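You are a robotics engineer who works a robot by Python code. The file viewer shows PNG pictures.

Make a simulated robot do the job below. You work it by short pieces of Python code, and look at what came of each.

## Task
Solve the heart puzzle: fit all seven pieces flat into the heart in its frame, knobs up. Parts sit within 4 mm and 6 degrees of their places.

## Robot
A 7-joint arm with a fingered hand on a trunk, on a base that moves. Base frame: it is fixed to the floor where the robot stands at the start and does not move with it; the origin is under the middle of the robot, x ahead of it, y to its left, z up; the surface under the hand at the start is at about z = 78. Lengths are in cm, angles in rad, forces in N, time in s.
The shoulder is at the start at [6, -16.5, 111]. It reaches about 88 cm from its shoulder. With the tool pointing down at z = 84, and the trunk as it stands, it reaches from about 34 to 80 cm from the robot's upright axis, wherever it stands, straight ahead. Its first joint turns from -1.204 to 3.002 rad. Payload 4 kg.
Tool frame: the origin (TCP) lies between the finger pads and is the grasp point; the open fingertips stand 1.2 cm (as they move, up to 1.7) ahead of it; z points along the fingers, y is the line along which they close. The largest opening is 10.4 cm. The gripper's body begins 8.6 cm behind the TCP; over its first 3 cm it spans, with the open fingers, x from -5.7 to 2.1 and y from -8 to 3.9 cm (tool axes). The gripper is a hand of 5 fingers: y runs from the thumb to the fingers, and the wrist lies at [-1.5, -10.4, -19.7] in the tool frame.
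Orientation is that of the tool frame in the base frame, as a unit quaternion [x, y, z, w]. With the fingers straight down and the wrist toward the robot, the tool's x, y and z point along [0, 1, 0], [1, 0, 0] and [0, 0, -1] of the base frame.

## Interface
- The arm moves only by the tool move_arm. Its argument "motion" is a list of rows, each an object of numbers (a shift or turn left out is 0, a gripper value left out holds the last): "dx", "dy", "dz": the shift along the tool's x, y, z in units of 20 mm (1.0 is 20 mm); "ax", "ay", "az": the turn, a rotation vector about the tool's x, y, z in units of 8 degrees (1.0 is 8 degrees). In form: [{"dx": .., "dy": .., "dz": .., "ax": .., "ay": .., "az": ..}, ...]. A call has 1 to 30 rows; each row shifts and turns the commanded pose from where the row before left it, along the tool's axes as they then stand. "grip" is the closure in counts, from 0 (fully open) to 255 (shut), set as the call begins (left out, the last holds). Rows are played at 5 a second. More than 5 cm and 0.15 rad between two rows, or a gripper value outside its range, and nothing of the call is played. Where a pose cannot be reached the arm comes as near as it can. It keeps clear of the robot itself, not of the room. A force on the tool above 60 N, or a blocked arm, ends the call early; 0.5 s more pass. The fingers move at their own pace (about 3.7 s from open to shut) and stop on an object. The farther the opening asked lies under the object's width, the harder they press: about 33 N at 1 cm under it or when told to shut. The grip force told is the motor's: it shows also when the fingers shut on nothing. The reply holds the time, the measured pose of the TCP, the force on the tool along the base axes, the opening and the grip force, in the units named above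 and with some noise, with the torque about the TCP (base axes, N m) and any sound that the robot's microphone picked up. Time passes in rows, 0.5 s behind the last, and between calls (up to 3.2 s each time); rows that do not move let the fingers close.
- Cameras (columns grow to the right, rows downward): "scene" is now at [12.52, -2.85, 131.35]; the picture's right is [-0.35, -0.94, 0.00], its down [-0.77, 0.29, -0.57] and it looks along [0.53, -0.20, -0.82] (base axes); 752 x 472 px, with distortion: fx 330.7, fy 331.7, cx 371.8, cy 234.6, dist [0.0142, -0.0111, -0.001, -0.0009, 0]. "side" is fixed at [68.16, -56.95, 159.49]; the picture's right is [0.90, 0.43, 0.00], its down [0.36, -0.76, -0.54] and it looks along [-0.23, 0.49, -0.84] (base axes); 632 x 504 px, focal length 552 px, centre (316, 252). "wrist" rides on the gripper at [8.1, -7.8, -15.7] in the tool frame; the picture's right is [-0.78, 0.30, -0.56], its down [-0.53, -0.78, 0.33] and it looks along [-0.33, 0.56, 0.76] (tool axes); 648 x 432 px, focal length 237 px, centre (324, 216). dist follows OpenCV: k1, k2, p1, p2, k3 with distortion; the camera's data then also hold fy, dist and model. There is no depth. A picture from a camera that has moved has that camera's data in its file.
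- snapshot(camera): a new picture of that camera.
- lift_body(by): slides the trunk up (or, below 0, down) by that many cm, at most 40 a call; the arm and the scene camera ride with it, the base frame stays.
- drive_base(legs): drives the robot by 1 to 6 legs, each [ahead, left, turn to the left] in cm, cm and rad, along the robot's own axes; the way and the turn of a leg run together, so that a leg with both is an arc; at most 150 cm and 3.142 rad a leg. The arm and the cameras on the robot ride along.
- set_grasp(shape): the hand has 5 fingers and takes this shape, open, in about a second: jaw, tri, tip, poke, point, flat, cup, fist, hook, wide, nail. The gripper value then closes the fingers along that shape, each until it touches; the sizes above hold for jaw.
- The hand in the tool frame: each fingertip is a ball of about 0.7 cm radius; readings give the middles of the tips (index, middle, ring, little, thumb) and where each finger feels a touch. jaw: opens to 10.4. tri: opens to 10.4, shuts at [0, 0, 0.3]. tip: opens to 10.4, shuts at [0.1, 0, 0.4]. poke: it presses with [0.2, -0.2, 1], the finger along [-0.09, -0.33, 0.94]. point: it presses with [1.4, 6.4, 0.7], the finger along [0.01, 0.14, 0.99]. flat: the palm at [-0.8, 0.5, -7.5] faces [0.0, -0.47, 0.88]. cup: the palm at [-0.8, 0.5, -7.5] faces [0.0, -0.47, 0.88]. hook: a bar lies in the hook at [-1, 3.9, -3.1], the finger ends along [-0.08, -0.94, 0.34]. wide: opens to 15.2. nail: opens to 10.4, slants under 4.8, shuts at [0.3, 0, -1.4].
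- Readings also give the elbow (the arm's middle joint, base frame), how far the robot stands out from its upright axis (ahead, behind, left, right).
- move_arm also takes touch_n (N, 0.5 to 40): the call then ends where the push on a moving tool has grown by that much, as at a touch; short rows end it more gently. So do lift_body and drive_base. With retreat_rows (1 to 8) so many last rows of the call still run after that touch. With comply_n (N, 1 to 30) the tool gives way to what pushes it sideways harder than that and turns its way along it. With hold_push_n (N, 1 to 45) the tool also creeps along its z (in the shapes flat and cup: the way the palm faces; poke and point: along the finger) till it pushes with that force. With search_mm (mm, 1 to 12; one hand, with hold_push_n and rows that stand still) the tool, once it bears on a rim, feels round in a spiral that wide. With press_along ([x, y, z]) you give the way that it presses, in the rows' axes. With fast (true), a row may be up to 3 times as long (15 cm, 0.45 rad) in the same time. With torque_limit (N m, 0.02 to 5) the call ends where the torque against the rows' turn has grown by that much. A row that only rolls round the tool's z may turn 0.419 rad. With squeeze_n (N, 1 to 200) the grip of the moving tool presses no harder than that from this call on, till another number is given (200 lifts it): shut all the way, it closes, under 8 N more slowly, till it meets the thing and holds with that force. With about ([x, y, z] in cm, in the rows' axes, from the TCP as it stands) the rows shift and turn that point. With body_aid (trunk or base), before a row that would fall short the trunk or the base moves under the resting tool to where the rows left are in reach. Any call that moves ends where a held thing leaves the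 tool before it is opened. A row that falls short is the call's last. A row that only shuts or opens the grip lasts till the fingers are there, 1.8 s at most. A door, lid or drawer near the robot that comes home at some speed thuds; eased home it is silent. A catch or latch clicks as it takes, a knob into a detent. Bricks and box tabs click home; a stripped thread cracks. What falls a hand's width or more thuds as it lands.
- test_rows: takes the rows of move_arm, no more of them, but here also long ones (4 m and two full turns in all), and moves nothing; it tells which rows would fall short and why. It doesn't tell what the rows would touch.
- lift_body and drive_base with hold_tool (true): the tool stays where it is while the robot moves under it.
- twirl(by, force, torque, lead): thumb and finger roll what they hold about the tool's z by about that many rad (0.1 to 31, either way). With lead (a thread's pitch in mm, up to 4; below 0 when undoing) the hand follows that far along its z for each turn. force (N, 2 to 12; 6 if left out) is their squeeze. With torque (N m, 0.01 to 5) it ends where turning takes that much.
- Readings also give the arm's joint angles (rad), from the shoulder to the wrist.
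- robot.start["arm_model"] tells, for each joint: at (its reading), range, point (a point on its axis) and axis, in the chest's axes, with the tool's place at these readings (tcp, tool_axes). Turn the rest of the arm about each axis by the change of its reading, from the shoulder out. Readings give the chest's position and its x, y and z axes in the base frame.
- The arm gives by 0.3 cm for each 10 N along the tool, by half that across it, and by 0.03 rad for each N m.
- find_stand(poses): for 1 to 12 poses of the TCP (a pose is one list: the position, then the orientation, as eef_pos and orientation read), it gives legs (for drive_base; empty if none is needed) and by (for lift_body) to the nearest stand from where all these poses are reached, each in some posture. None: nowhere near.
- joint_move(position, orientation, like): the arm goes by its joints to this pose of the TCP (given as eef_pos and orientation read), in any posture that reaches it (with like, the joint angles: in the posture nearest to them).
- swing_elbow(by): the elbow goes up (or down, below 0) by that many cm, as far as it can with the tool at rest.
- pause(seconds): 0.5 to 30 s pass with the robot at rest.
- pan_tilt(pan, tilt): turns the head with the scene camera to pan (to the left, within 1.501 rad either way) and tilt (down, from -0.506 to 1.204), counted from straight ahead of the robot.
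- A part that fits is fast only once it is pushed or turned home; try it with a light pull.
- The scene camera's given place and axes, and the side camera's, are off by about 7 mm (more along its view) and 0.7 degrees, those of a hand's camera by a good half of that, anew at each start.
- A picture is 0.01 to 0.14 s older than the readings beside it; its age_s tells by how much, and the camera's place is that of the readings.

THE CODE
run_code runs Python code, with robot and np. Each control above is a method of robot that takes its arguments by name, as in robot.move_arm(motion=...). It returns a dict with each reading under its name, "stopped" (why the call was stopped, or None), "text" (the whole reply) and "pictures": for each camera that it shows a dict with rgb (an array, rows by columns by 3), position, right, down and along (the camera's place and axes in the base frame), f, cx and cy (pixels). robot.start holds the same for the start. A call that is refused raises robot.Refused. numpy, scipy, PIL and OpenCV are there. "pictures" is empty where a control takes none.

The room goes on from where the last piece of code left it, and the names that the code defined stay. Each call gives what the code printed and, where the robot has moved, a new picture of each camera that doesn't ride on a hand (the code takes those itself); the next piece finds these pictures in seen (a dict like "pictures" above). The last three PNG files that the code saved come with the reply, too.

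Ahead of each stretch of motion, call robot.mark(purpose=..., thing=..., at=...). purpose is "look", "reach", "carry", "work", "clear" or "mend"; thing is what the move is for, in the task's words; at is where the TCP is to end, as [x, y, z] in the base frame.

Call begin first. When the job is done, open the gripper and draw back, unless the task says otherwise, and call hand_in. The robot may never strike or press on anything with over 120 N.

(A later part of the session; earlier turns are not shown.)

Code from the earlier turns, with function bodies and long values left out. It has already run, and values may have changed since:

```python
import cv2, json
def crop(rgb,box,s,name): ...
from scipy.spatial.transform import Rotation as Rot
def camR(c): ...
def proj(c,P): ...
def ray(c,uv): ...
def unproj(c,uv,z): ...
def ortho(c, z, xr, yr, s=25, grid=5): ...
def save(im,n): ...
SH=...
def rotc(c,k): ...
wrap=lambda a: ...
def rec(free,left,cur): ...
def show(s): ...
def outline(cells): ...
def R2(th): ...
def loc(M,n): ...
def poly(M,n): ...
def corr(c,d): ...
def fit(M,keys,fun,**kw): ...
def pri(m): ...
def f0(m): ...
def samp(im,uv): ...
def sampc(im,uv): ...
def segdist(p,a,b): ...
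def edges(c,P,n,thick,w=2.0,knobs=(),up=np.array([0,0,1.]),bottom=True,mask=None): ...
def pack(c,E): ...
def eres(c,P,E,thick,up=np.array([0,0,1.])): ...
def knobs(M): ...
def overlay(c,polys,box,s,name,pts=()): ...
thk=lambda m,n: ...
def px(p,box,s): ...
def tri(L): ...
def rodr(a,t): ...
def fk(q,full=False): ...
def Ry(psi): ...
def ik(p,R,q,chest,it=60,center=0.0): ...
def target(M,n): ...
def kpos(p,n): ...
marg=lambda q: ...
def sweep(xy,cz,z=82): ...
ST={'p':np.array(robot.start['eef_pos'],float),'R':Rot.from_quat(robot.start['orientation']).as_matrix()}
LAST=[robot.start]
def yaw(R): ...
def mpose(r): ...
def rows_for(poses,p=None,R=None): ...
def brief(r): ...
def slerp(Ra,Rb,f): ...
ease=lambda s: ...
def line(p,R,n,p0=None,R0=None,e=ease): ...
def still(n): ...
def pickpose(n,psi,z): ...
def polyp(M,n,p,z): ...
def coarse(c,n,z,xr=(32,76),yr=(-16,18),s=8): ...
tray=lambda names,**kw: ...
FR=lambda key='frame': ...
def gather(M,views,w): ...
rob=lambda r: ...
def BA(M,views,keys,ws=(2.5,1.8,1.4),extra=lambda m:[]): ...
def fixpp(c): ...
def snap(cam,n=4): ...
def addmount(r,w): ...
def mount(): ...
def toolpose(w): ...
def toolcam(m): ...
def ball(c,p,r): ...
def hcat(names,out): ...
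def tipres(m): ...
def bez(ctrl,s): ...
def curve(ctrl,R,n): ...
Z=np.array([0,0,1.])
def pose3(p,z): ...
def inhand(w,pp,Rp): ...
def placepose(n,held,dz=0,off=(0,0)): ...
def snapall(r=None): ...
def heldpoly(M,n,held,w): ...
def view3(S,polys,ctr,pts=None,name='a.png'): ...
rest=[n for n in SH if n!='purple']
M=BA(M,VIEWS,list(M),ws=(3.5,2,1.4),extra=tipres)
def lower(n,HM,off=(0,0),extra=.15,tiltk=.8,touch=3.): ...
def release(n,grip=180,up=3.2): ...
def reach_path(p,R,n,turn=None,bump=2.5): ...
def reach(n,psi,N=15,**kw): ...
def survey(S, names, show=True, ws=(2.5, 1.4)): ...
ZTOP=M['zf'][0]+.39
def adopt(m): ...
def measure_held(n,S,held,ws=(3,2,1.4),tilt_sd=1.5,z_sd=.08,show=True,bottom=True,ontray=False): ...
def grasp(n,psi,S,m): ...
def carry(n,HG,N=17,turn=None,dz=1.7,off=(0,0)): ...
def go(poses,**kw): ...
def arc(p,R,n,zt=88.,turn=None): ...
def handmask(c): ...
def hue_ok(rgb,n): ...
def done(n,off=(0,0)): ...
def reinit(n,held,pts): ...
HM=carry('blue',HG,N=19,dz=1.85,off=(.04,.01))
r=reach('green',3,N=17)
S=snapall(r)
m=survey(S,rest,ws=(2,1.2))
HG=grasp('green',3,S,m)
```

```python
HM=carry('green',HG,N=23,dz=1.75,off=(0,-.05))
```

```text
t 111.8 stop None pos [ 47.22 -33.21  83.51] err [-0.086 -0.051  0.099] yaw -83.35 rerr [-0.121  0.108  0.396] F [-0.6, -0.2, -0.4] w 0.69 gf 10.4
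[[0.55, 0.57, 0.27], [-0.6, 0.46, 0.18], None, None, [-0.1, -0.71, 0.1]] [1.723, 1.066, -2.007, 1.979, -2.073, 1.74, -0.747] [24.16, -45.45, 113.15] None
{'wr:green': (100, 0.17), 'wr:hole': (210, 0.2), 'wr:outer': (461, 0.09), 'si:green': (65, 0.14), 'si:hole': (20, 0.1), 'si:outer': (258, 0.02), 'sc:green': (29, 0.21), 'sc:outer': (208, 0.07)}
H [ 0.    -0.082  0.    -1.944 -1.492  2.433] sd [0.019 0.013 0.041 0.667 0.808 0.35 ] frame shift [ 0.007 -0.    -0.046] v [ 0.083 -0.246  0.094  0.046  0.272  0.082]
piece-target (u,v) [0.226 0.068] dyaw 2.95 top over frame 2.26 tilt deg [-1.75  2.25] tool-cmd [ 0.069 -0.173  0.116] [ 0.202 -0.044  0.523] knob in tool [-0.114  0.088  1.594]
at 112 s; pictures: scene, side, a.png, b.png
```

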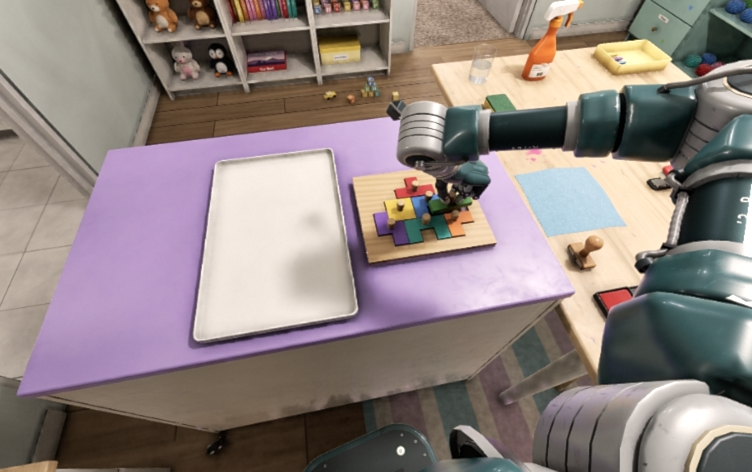

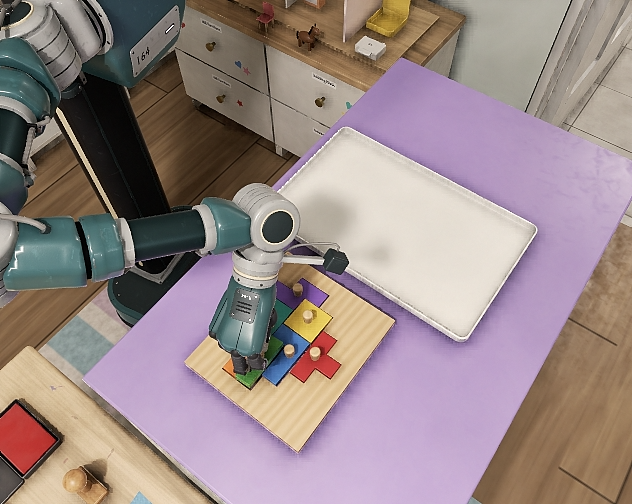

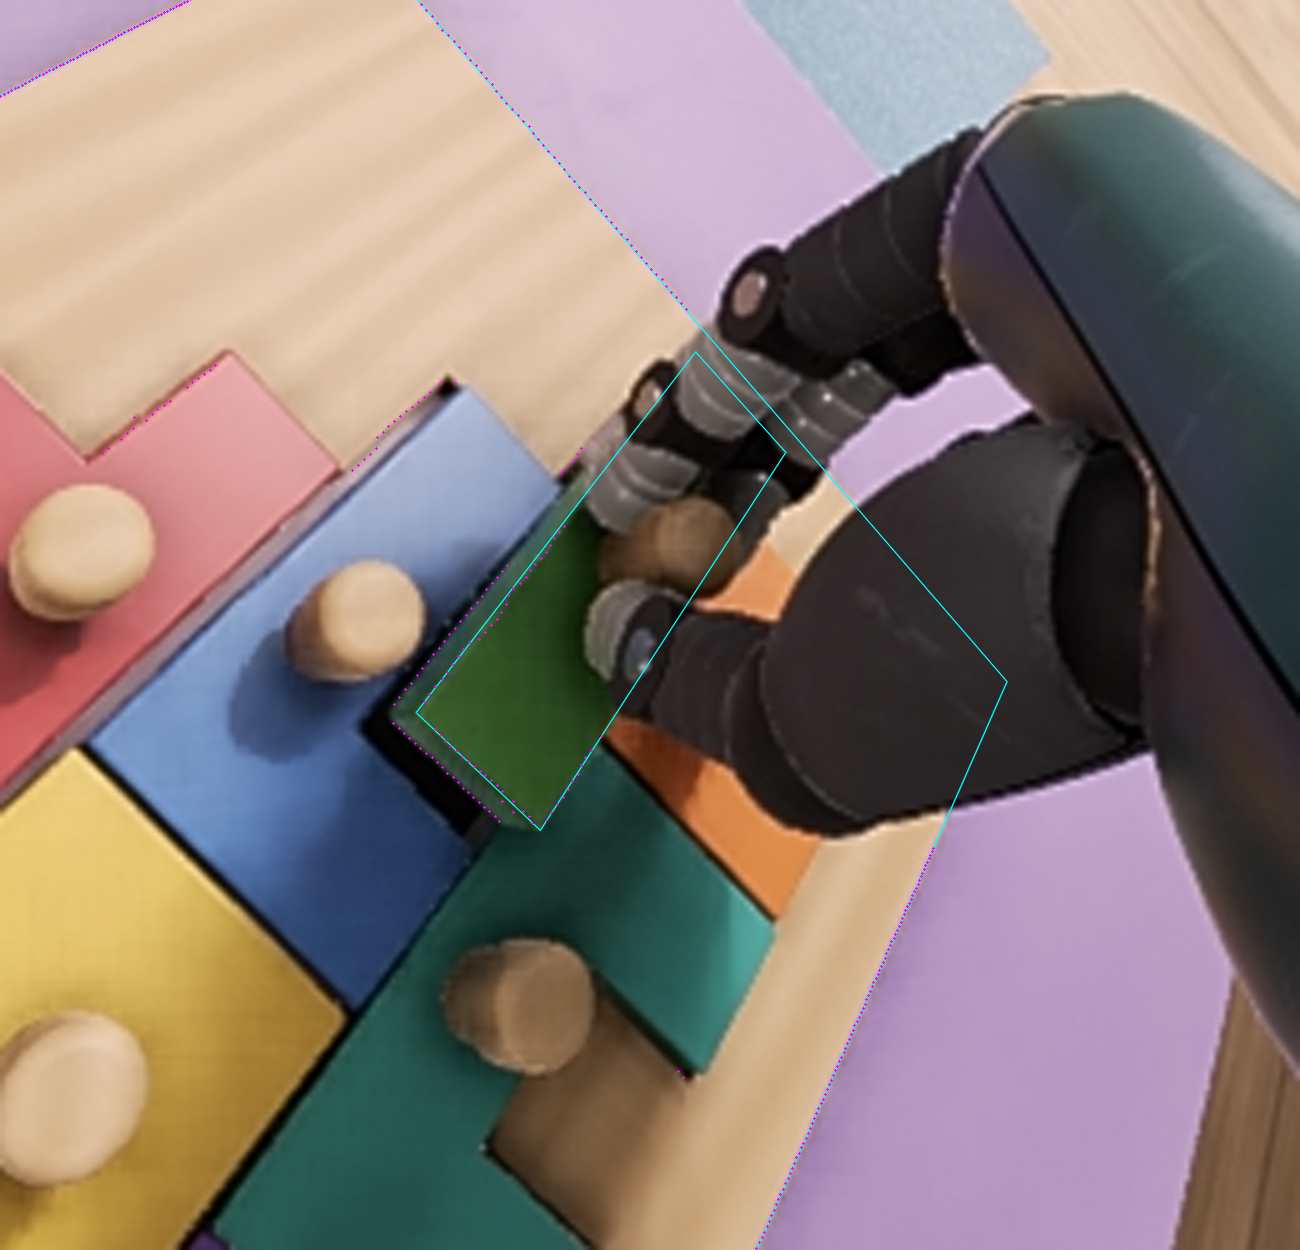

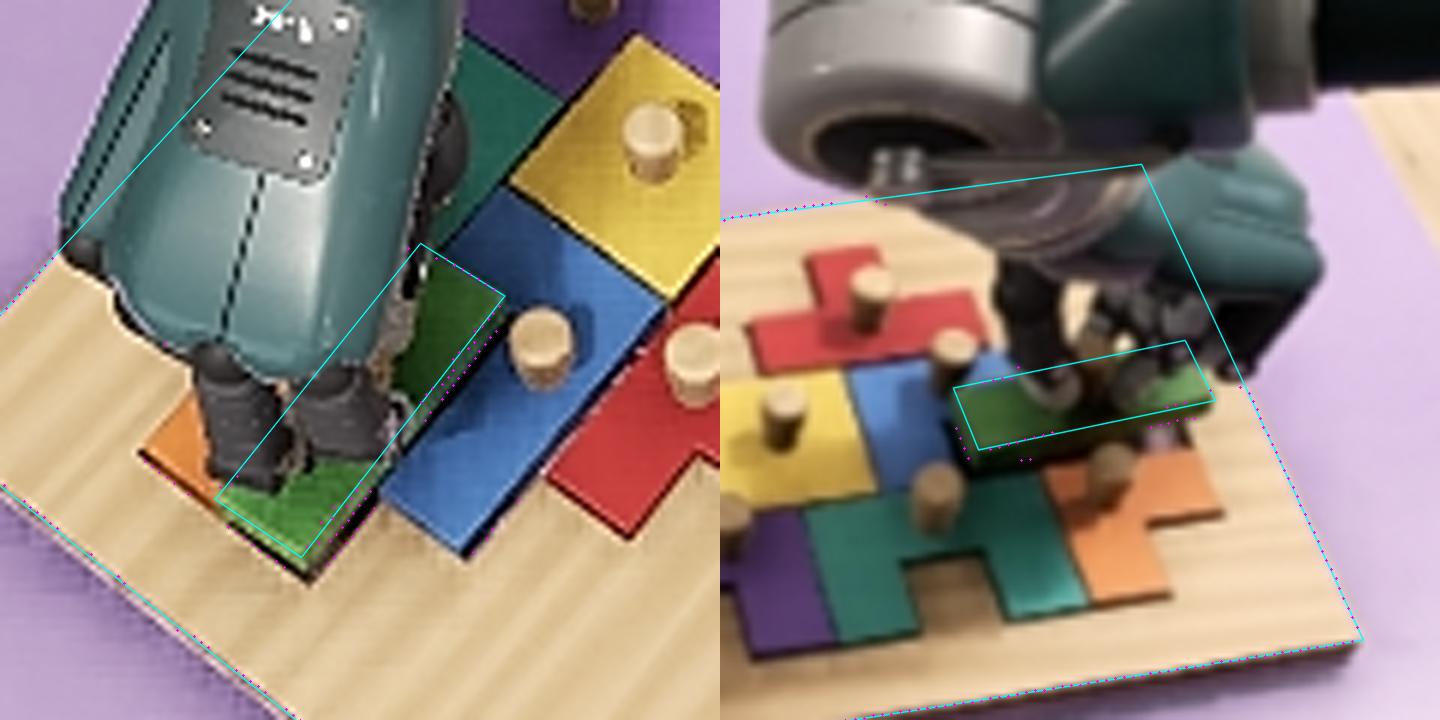

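```python
def rect(c,fr,z,ur=(-10.5,10.5),vr=(-9,9),s=60,polys=True):
    U,V=np.meshgrid(np.arange(ur[0],ur[1],1/s),np.arange(vr[1],vr[0],-1/s)); W=np.stack([U,V],-1)@R2(fr[2]).T+fr[:2]
    uv=proj(c,np.dstack([W,np.full(U.shape,z)])).astype(np.float32)
    im=cv2.remap(c['rgb'].astype(np.float32),uv[...,0],uv[...,1],cv2.INTER_CUBIC).clip(0,255); im=(255*(im/255)**.8).astype(np.uint8)
    if polys:
        mm=dict(M); mm['frame']=fr
        for n in SH:
            q=(polyp(M,n,target(mm,n),z)[:,:2]-fr[:2])@R2(fr[2]); q=np.c_[q[:,0]-ur[0],vr[1]-q[:,1]]*s
            cv2.polylines(im,[(q*16).astype(np.int32)],True,(255,255,255),1,cv2.LINE_AA,4)
    return im
mm=HM['m']; Sg=carry.S
cw=corr(Sg['wrist'],mm['c_wrist']+mm['v_wrist'])
save(rect(cw,mm['frame'],ZTOP,(-4,11),(-7,6),80),'a.png')
save(rect(corr(S['side'],M['c_side']),m['frame'],ZTOP,(-4,11),(-7,6),80),'b.png')
for kw in (dict(z_sd=.2),dict(z_sd=.2,bottom=False)):
    h2=measure_held('green',Sg,HM['held'],ws=(1.6,1.4),show=False,**kw)
```

```text
{'wr:green': (103, 0.2), 'wr:hole': (207, 0.15), 'wr:outer': (408, 0.06), 'si:green': (59, 0.09), 'si:hole': (27, 0.05), 'si:outer': (256, 0.04), 'sc:green': (30, 0.19), 'sc:outer': (208, 0.07)}
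H [ 0.013  0.01   0.047 -0.864 -0.768  0.283] sd [0.018 0.014 0.042 0.634 0.806 0.337] frame shift [ 0.005 -0.001 -0.056] v [ 0.064 -0.228  0.091 -0.003  0.219  0.097]
piece-target (u,v) [0.214 0.078] dyaw 3.30 top over frame 2.30 tilt deg [-2.503  3.165] tool-cmd [ 0.068 -0.171  0.115] [ 0.137 -0.015  0.544] knob in tool [-0.1    0.08   1.547]
{'wr:green': (59, 0.17), 'wr:hole': (146, 0.15), 'wr:outer': (429, 0.05), 'si:green': (36, 0.2), 'si:hole': (30, 0.07), 'si:outer': (256, 0.04), 'sc:green': (17, 0.17), 'sc:outer': (208, 0.07)}
H [-0.039 -0.     0.09  -1.494  0.422 -0.545] sd [0.026 0.017 0.058 0.886 0.999 0.486] frame shift [ 0.008  0.002 -0.057] v [ 0.087 -0.22   0.081  0.012  0.275  0.035]
piece-target (u,v) [0.223 0.021] dyaw 2.45 top over frame 2.35 tilt deg [-1.342  3.792] tool-cmd [ 0.062 -0.157  0.12 ] [ 0.166 -0.087  0.507] knob in tool [-0.152  0.084  1.503]
at 112 s; pictures: a.png, b.png
```

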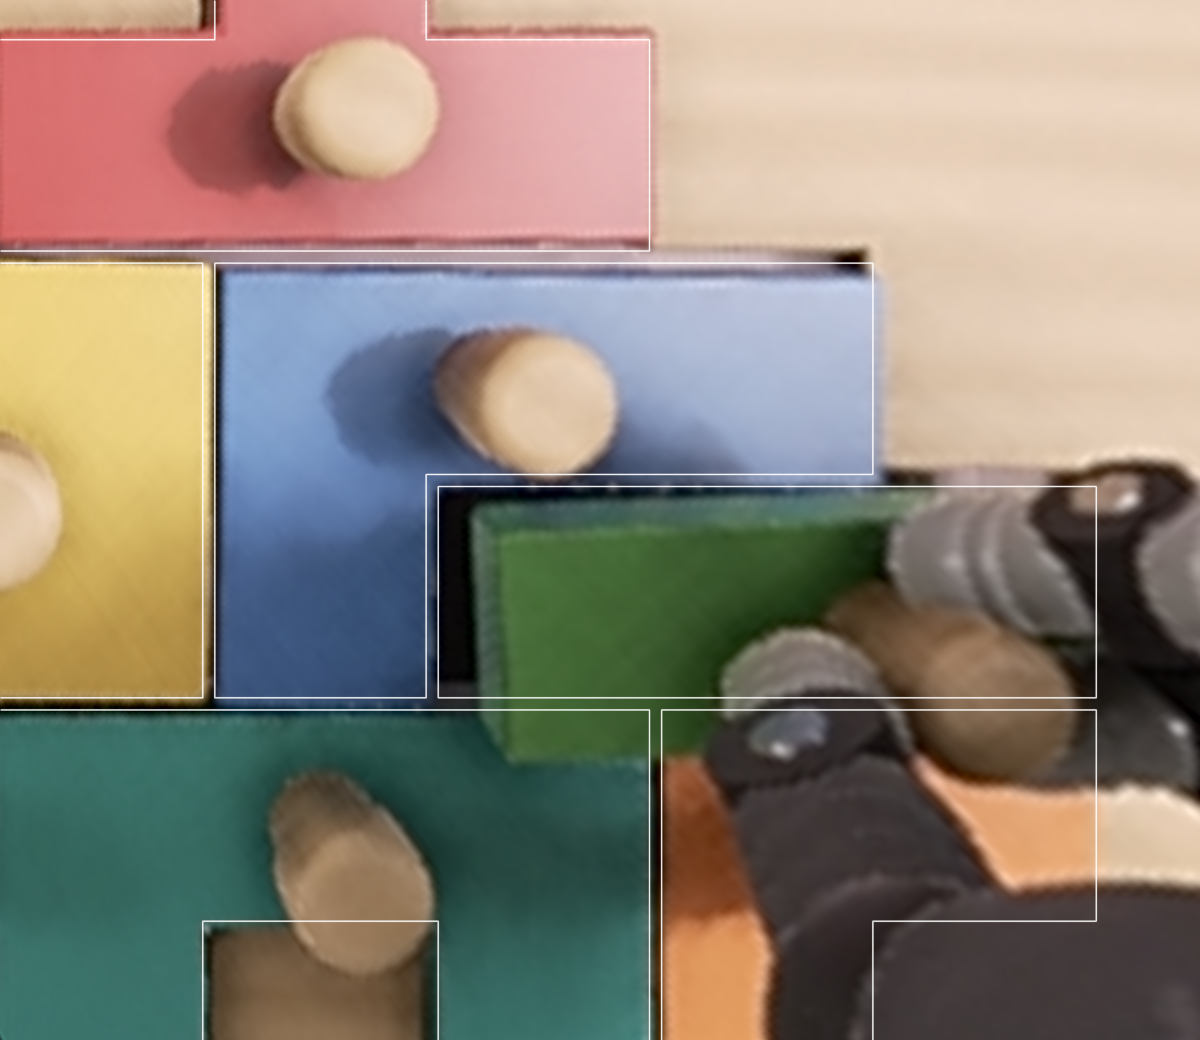

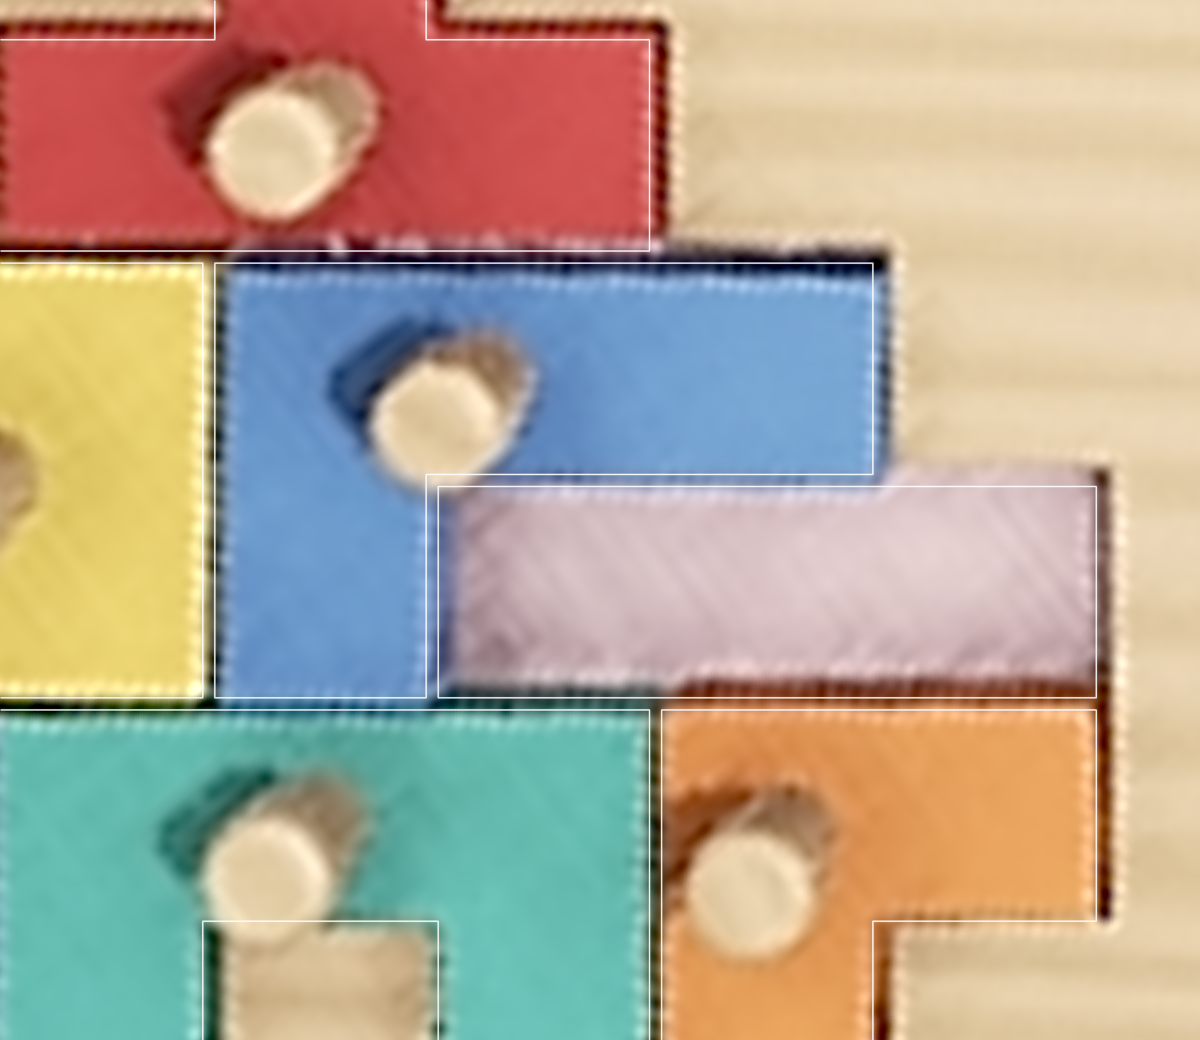

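```python
h1=measure_held('green',Sg,HM['held'],ws=(1.6,1.4),show=False,z_sd=.2)
pa=np.mean([h['p'] for h in(HM,h1,h2)],0); Ra=Rot.from_matrix([h['R'] for h in(HM,h1,h2)]).mean().as_matrix()
t=target(mm,'green'); pT,RT=pose3(t,ZTOP); eu=np.r_[R2(mm['frame'][2])[:,0],0]; ev=np.r_[R2(mm['frame'][2])[:,1],0]; hw=M['c'][0]/2-M['g'][0]
def edgepose(ve,ze,phi):
    Q=Rot.from_rotvec(-np.radians(phi)*eu).as_matrix(); edge=pT+.035*eu+(hw+ve)*ev+ze*Z
    pp=edge+Q@(-hw*ev+Z); dR=Q@RT@Ra.T
    return pp+dR@(ST['p']-pa),dR@ST['R']
A=edgepose(-.22,.4,9)
path=line(A[0],A[1],4)+[edgepose(*a) for a in [(-.22,.15,9),(-.22,-.08,9),(-.21,-.22,9),(-.1,-.26,9),(.02,-.29,8.5),(.03,-.4,6.5),(.02,-.6,3.5),(.01,-.8,1),(.01,-.97,0),(.01,-1.1,0)]]
print(np.array([np.r_[q[0],q[1][:,2]] for q in path]))
tx=robot.test_rows(motion=rows_for(path))['text']; print(tx); assert tx.startswith('every row')
robot.mark(purpose='carry',thing='green piece',at=path[-1][0].tolist())
r=go(path+[path[-1]]*2,touch_n=3.5); print(r.get('mean force'),r.get('touch'))
S=snapall(r); HM2=measure_held('green',S,HM['held'],bottom=False,ws=(1.3,))
```

```text
{'wr:green': (103, 0.2), 'wr:hole': (207, 0.15), 'wr:outer': (408, 0.06), 'si:green': (59, 0.09), 'si:hole': (27, 0.05), 'si:outer': (256, 0.04), 'sc:green': (30, 0.19), 'sc:outer': (208, 0.07)}
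H [ 0.013  0.01   0.047 -0.864 -0.768  0.283] sd [0.018 0.014 0.042 0.634 0.806 0.337] frame shift [ 0.005 -0.001 -0.056] v [ 0.064 -0.228  0.091 -0.003  0.219  0.097]
piece-target (u,v) [0.214 0.078] dyaw 3.30 top over frame 2.30 tilt deg [-2.503  3.165] tool-cmd [ 0.068 -0.171  0.115] [ 0.137 -0.015  0.544] knob in tool [-0.1    0.08   1.547]
[[ 47.339 -33.147  83.359  -0.029   0.013  -0.999]
 [ 47.412 -33.121  83.243  -0.092   0.042  -0.995]
 [ 47.485 -33.095  83.127  -0.155   0.072  -0.985]
 [ 47.518 -33.083  83.075  -0.182   0.086  -0.979]
 [ 47.518 -33.083  82.825  -0.182   0.086  -0.979]
 [ 47.518 -33.083  82.595  -0.182   0.086  -0.979]
 [ 47.528 -33.085  82.455  -0.182   0.086  -0.979]
 [ 47.636 -33.107  82.415  -0.182   0.086  -0.979]
 [ 47.731 -33.126  82.377  -0.174   0.084  -0.981]
 [ 47.653 -33.11   82.235  -0.14    0.077  -0.987]
 [ 47.512 -33.082  81.98   -0.09    0.067  -0.994]
 [ 47.396 -33.058  81.73   -0.047   0.059  -0.997]
 [ 47.354 -33.05   81.538  -0.03    0.055  -0.998]
 [ 47.354 -33.05   81.408  -0.03    0.055  -0.998]]
every row is in reach
fingertips at the last pose, as now bent (base frame): [[48.2, -33.8, 81.0], [46.4, -34.0, 81.0], [44.9, -33.1, 88.0], [43.7, -33.2, 88.6], [47.1, -31.7, 81.2]]
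t 115.2 stop None pos [ 47.33 -32.99  81.5 ] err [-0.024  0.06   0.092] yaw -86.49 rerr [ 0.229 -0.01   0.131] F [0.2, -0.4, 0.9] w 0.69 gf 9.9
[-0.21, -0.46, 0.16] [[0.55, 0.58, 0.43], [-0.63, 0.58, 0.15], None, None, [0.01, -0.81, 0.17]]
{'wr:green': (20, 0.05), 'wr:hole': (25, 0.09), 'wr:outer': (109, 0.07), 'si:green': (25, 0.07), 'si:hole': (12, 0.07), 'si:outer': (250, 0.06), 'sc:green': (8, 0.43), 'sc:hole': (2, 0.16), 'sc:outer': (210, 0.08)}
H [0.009 0.085 0.024 0.207 0.041 0.298] sd [0.056 0.028 0.063 1.068 1.285 0.955] frame shift [ 0.007  0.005 -0.068] v [ 0.049 -0.17  -0.086  0.034  0.031  0.15 ]
piece-target (u,v) [-0.127 -0.077] dyaw 0.15 top over frame 0.27 tilt deg [ 0.078 -1.066] tool-cmd [-0.011 -0.081  0.11 ] [ 0.247 -0.122  0.275] knob in tool [-0.1    0.002  1.574]
at 115 s; pictures: scene, side, a.png, b.png
```

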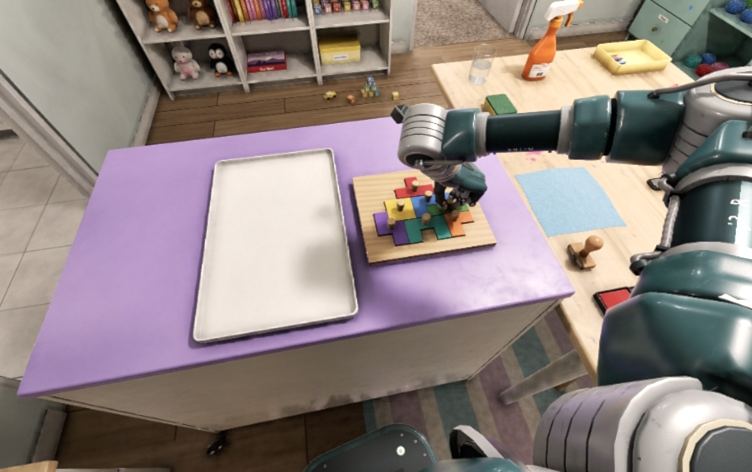

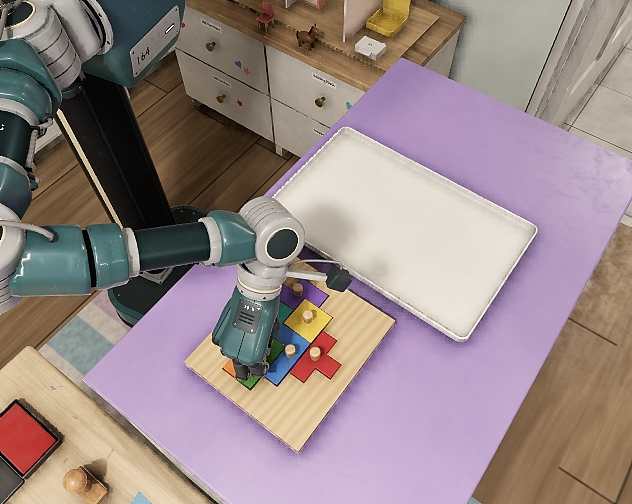

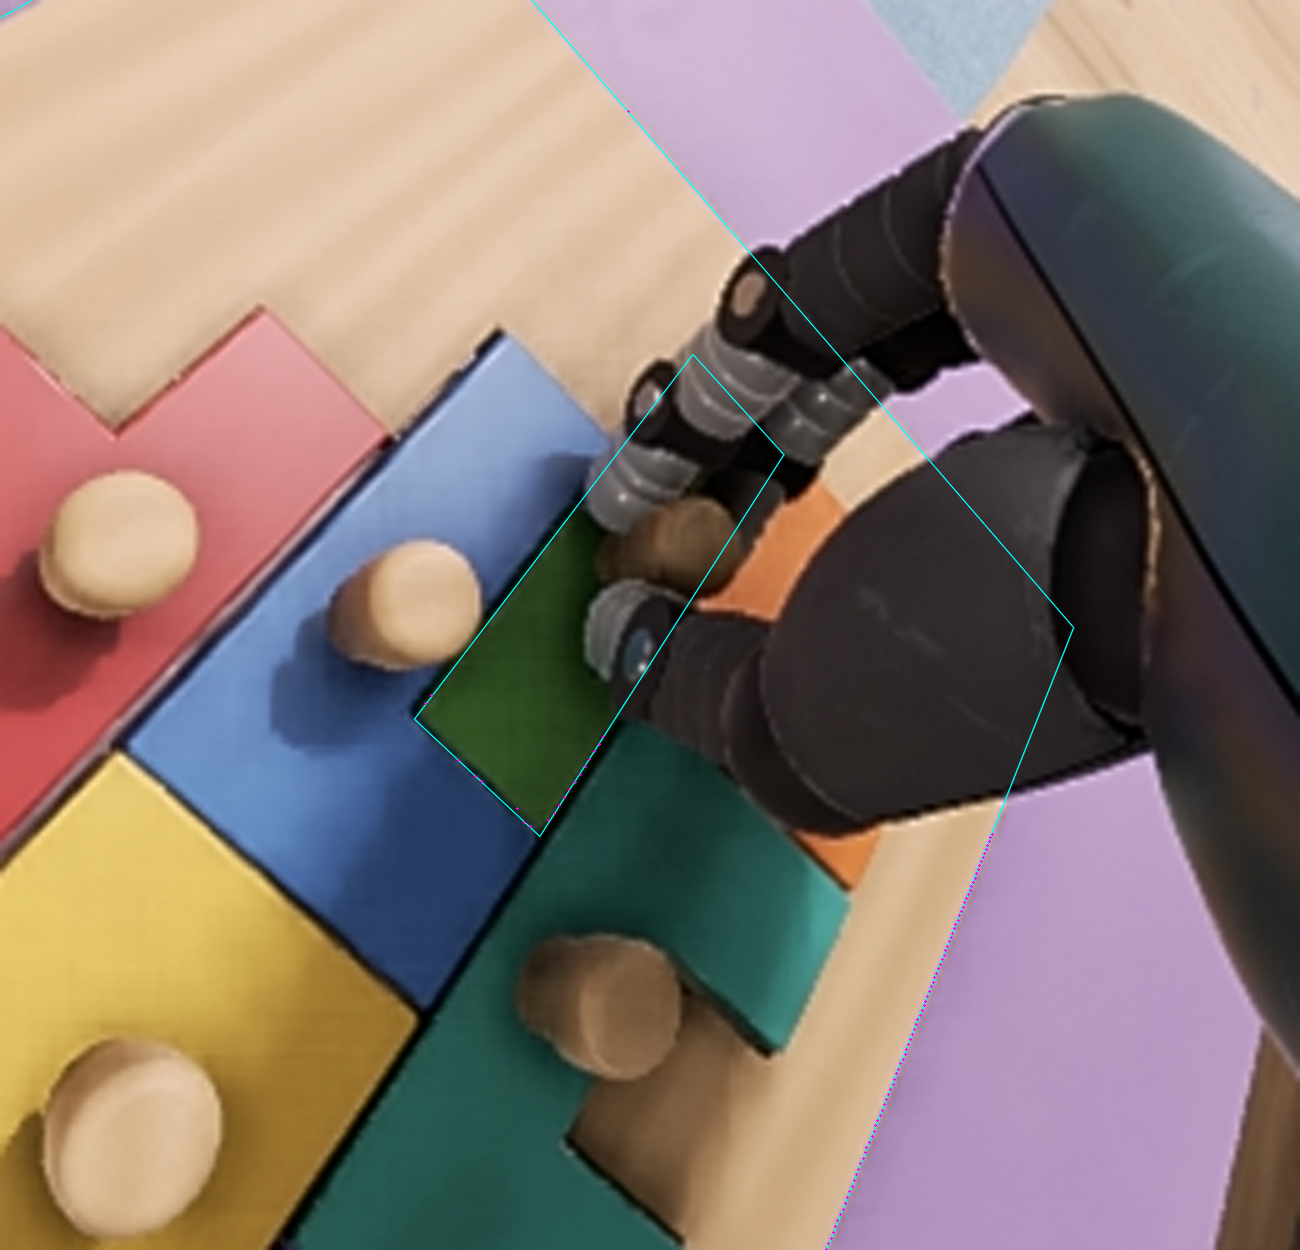

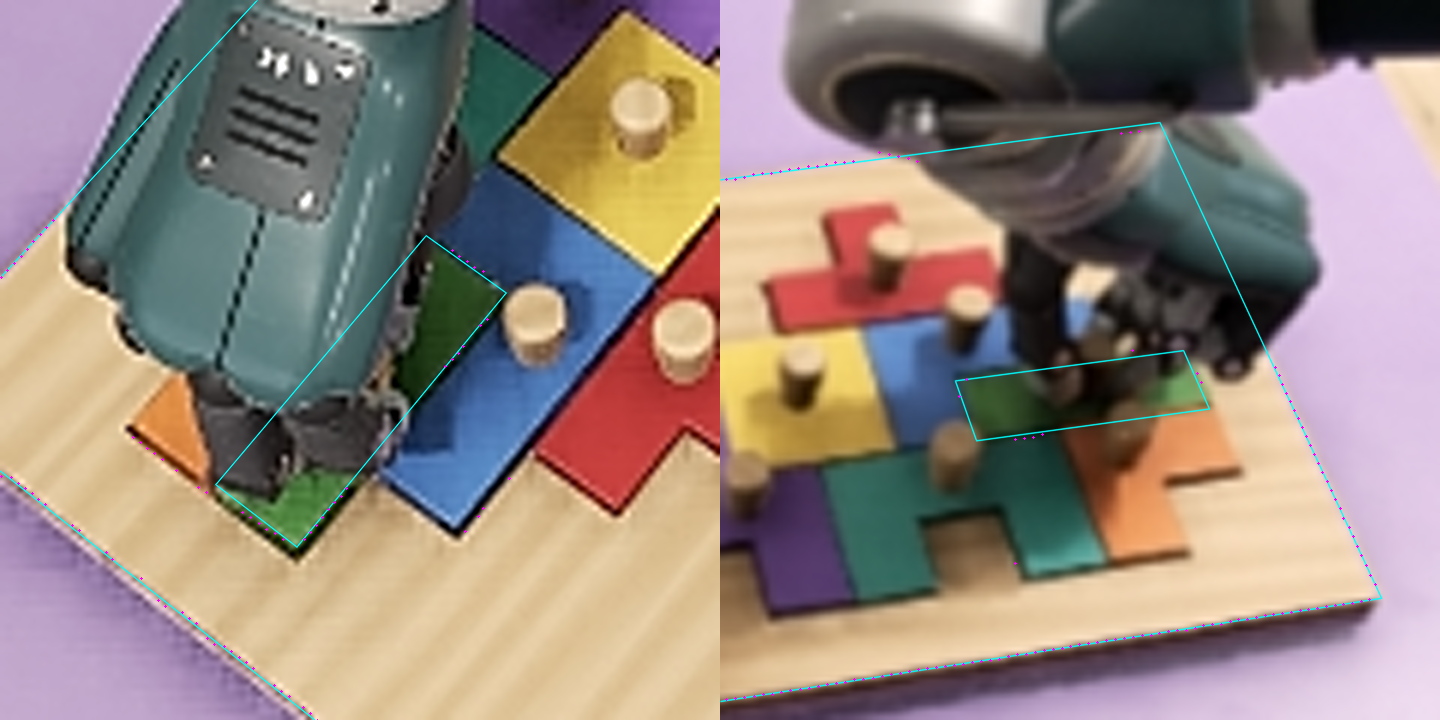

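```python
a=ST['p']; p=np.array([46.5,-36,100.]); R=Ry(-80)
path=still(4)+[(bez([a,a+7*Z,a+12*Z,p],ease(i/11)),slerp(ST['R'],R,ease(np.clip((i-3)/8,0,1)))) for i in range(1,12)]
tx=robot.test_rows(motion=rows_for(path))['text']; assert tx.startswith('every row'),tx
robot.mark(purpose='clear',thing='green piece',at=p.tolist())
r=go(path,grip=180); done('green'); print(r['text'])
S=snapall(r); m=survey(S,rest,ws=(1.5,1.2),show=False)
C={c:corr(S[c],m['c_'+c]+m['v_'+c]) for c in S}
for c,nm in zip(('side','scene','wrist'),'abc'): save(rect(C[c],m['frame'],ZTOP,(-11,11),(-9.5,9.5),55),nm+'.png')
print([ (x['time_s'],x.get('sound')) for x in LAST if 'sound' in x['text']], max(np.linalg.norm(x['ft_force']) for x in LAST))
```

```text
t 119.7 stop None pos [ 46.43 -36.12 100.01] err [-0.07 -0.12  0.01] yaw -79.90 rerr [0.114 0.01  0.098] F [-0.1, 0.7, 0.0] w 3.08 gf 0.1
time_s: 119.7
eef_pos: [46.43, -36.12, 100.01]
orientation: [0.996, 0.088, 0.0, -0.001]
ft_force: [-0.1, 0.7, 0.0]
wrist_torque: [-0.03, 0.01, -0.03]
gripper_width: 3.08
grasp_force: 0.1
shape: tri
fingertips: [[0.85, 2.21, 0.41], [-0.76, 2.15, 0.42], [-2.48, -0.7, -5.48], [-3.61, -0.8, -6.15], [0.03, -2.31, 0.24]]
joint angles: [2.046, 1.185, -1.866, 2.007, -1.913, 1.983, -1.077]
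elbow: [19.07, -47.34, 117.41]
joints allow a turn about the tool's z of: [4.363, -1.571]
trunk travel left (down, up): [-60.8, 30.2]
robot x, y, heading: [0.29, -0.08, -0.002]
stands out: [49.4, 24.0, 24.0, 54.9]
chest position: [0.37, -0.38, 111.32]
chest axes: [[1.0, 0.0, -0.002], [0.0, 1.0, 0.0035], [0.002, -0.0035, 1.0]]
head pan, tilt: [-0.361, 0.965]
frame moved [ 0.017 -0.022 -0.027] {'wr': (398, 0.05), 'si': (326, 0.08), 'sc': (266, 0.08)}
Ppurple off (u,v) [0.035 0.001] 0.58 {'wr': (87, 0.13), 'si': (68, 0.19), 'sc': (43, 0.19)}
Pyellow off (u,v) [0.051 0.018] -0.59 {'wr': (155, 0.15), 'si': (80, 0.05), 'sc': (43, 0.17)}
Pteal off (u,v) [ 0.001 -0.045] -0.16 {'wr': (155, 0.08), 'si': (87, 0.07), 'sc': (72, 0.15)}
Pred off (u,v) [-0.078 -0.142] -0.67 {'wr': (127, 0.33), 'si': (70, 0.2), 'sc': (41, 0.37)}
Porange off (u,v) [-0.103 -0.041] 0.07 {'wr': (78, 0.13), 'si': (56, 0.18), 'sc': (44, 0.2)}
Pblue off (u,v) [-0.061 -0.017] -0.06 {'wr': (139, 0.22), 'si': (99, 0.12), 'sc': (42, 0.15)}
Pgreen off (u,v) [-0.011 -0.148] 0.88 {'wr': (62, 0.18), 'si': (67, 0.22), 'sc': (27, 0.21)}
zq-zf [0.502] {'wrist': array([ 0.038, -0.011,  0.006,  0.038,  0.081,  0.14 ]), 'side': array([-0., -0., -0., -0.,  0., -0.]), 'scene': array([-0.007, -0.019,  0.024,  0.003,  0.005, -0.   ])}
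[] 2.7910571473905725
at 120 s; pictures: scene, side, a.png, b.png, c.png
```

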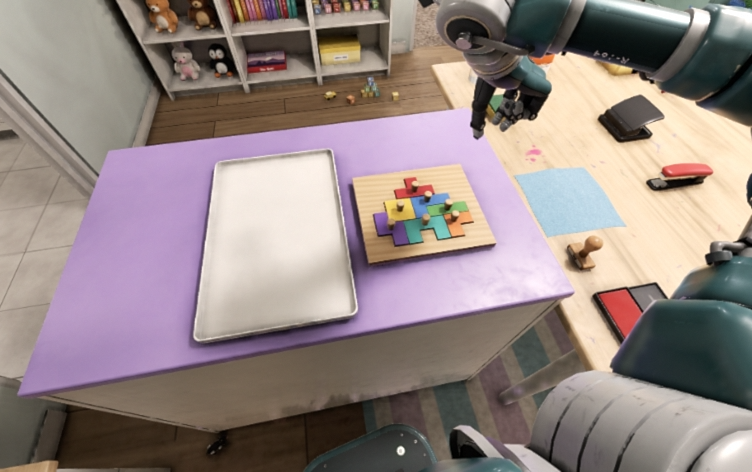

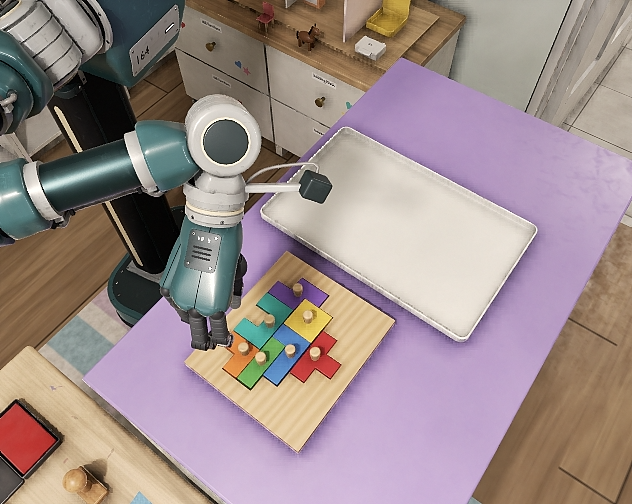

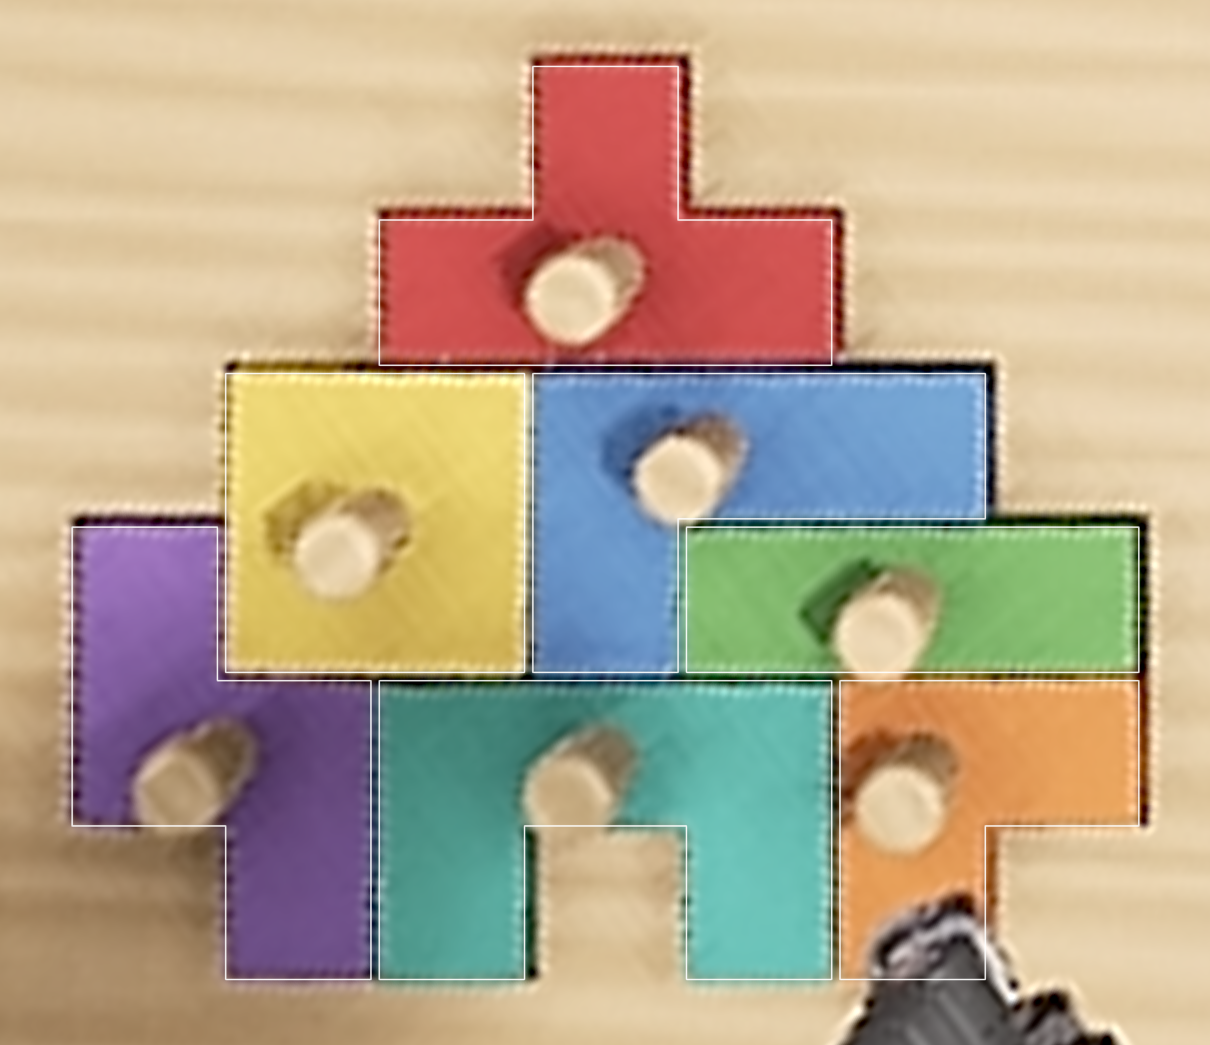

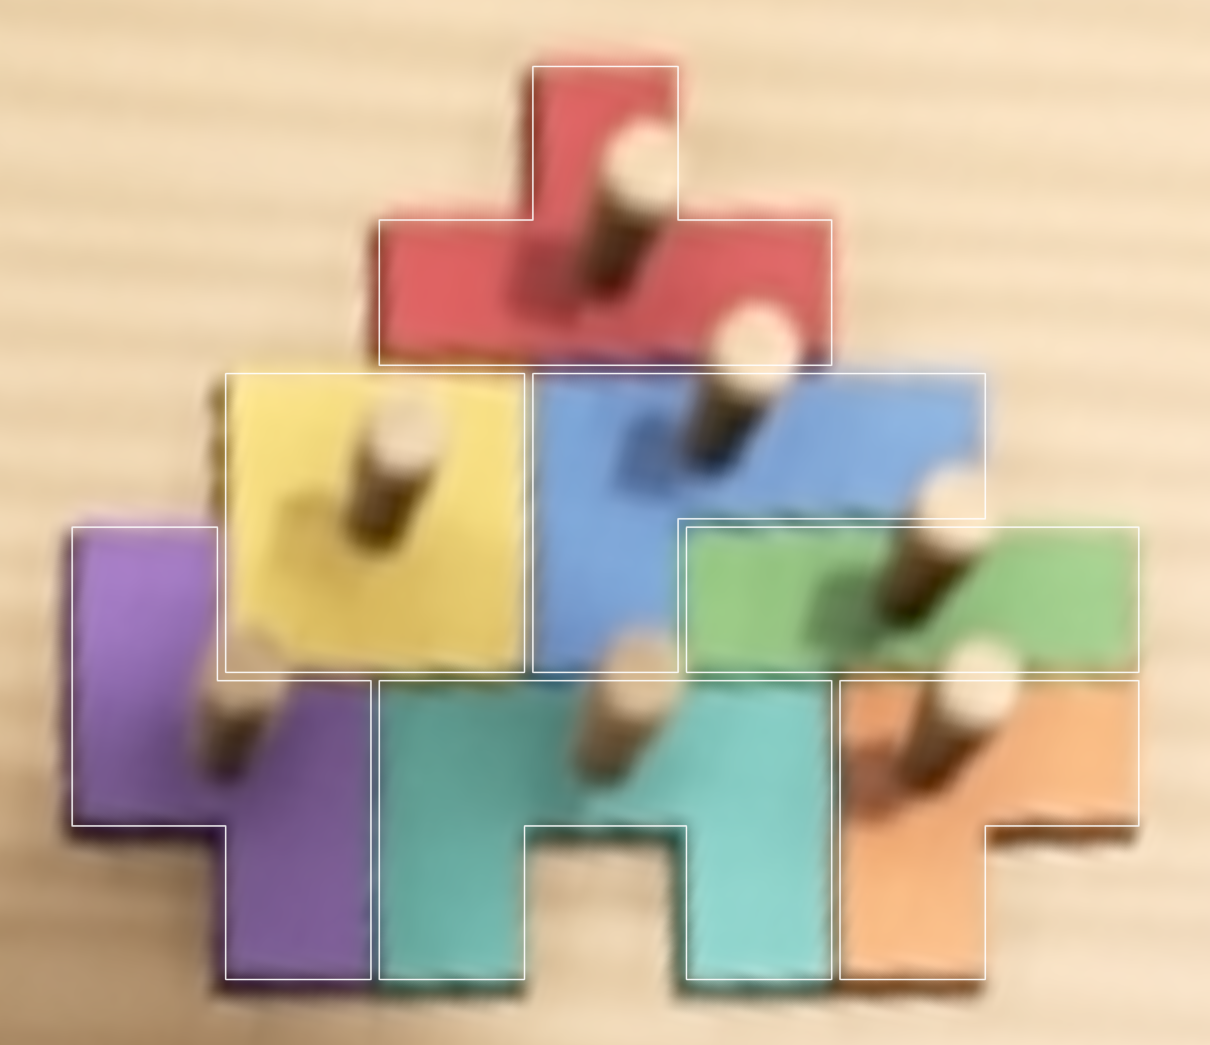

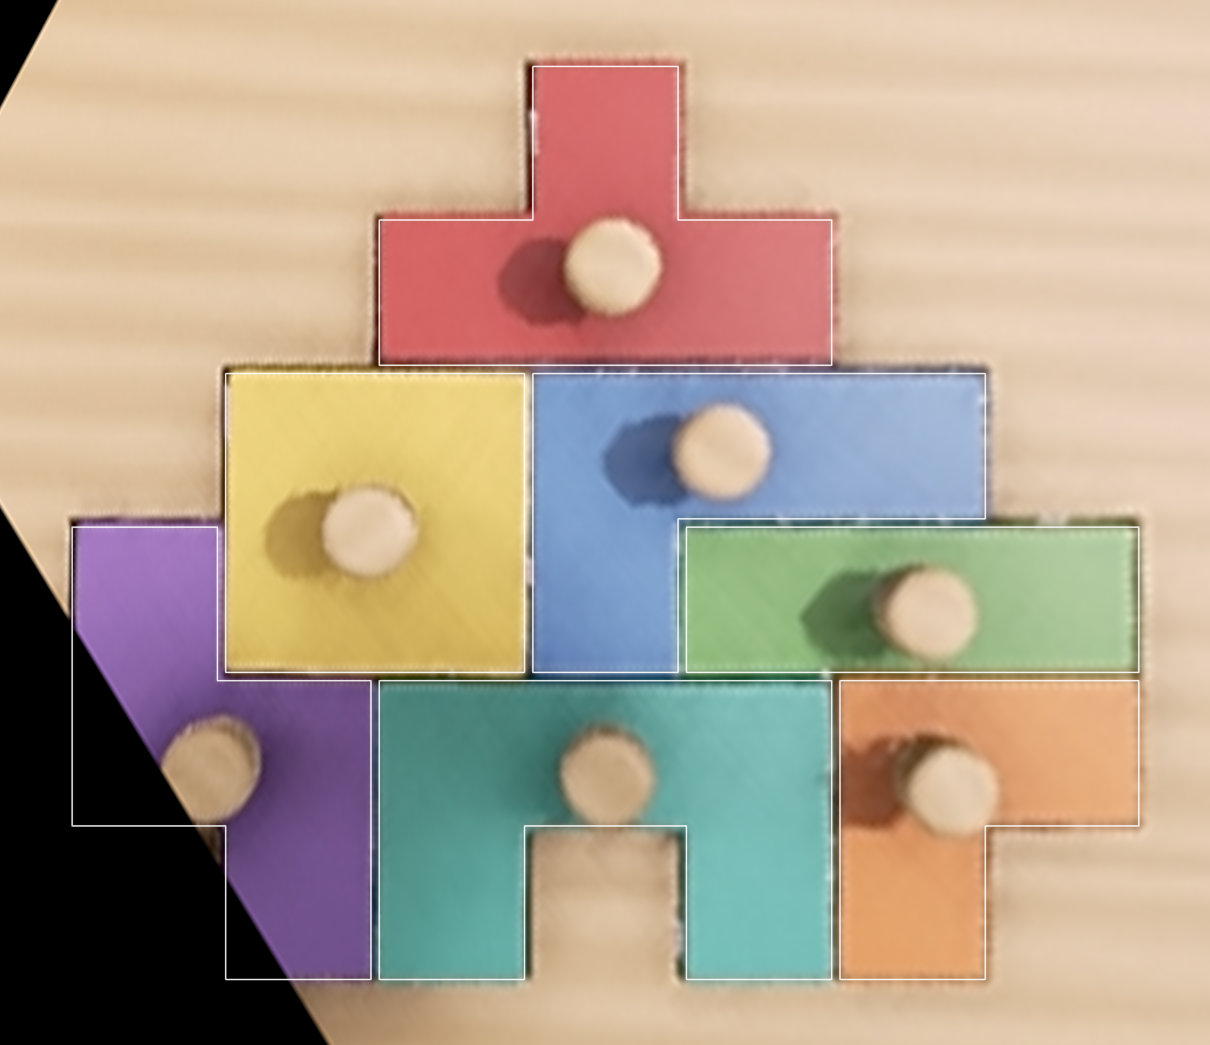

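```python
fr=m['frame']
def back(c,p): return proj(C[c],np.r_[R2(fr[2])@np.array([-11+p[0]/55,9.5-p[1]/55])+fr[:2],ZTOP])
for n,(a,b,c) in dict(red=[(571,298),(643,162),(613,267)],blue=[(679,479),(757,343),(723,452)],green=[(878,635),(962,505),(930,614)],orange=[(897,808),(980,682),(952,792)],teal=[(568,795),(640,668),(608,779)],yellow=[(337,555),(404,428),(370,531)],purple=[(177,792),(243,668),(207,775)]).items():
    p=tri([(C['side'],back('side',a)),(C['scene'],back('scene',b)),(C['wrist'],back('wrist',c))])
    print(n,'knob top over frame %.2f'%(p[2]-M['zf'][0]),'off its place, cm',(p[:2]-kpos(target(m,n),n))@R2(fr[2]))
```

```text
red knob top over frame 2.50 off its place, cm [0.023 0.048]
blue knob top over frame 2.55 off its place, cm [0.045 0.048]
green knob top over frame 2.52 off its place, cm [-0.091  0.041]
orange knob top over frame 2.50 off its place, cm [-0.034  0.066]
teal knob top over frame 2.47 off its place, cm [-0.038  0.008]
yellow knob top over frame 2.42 off its place, cm [0.053 0.053]
purple knob top over frame 2.42 off its place, cm [0.033 0.052]
at 120 s; pictures: none, as the robot has not moved
```

Request:
hand_in()

```text
Handed in.
```

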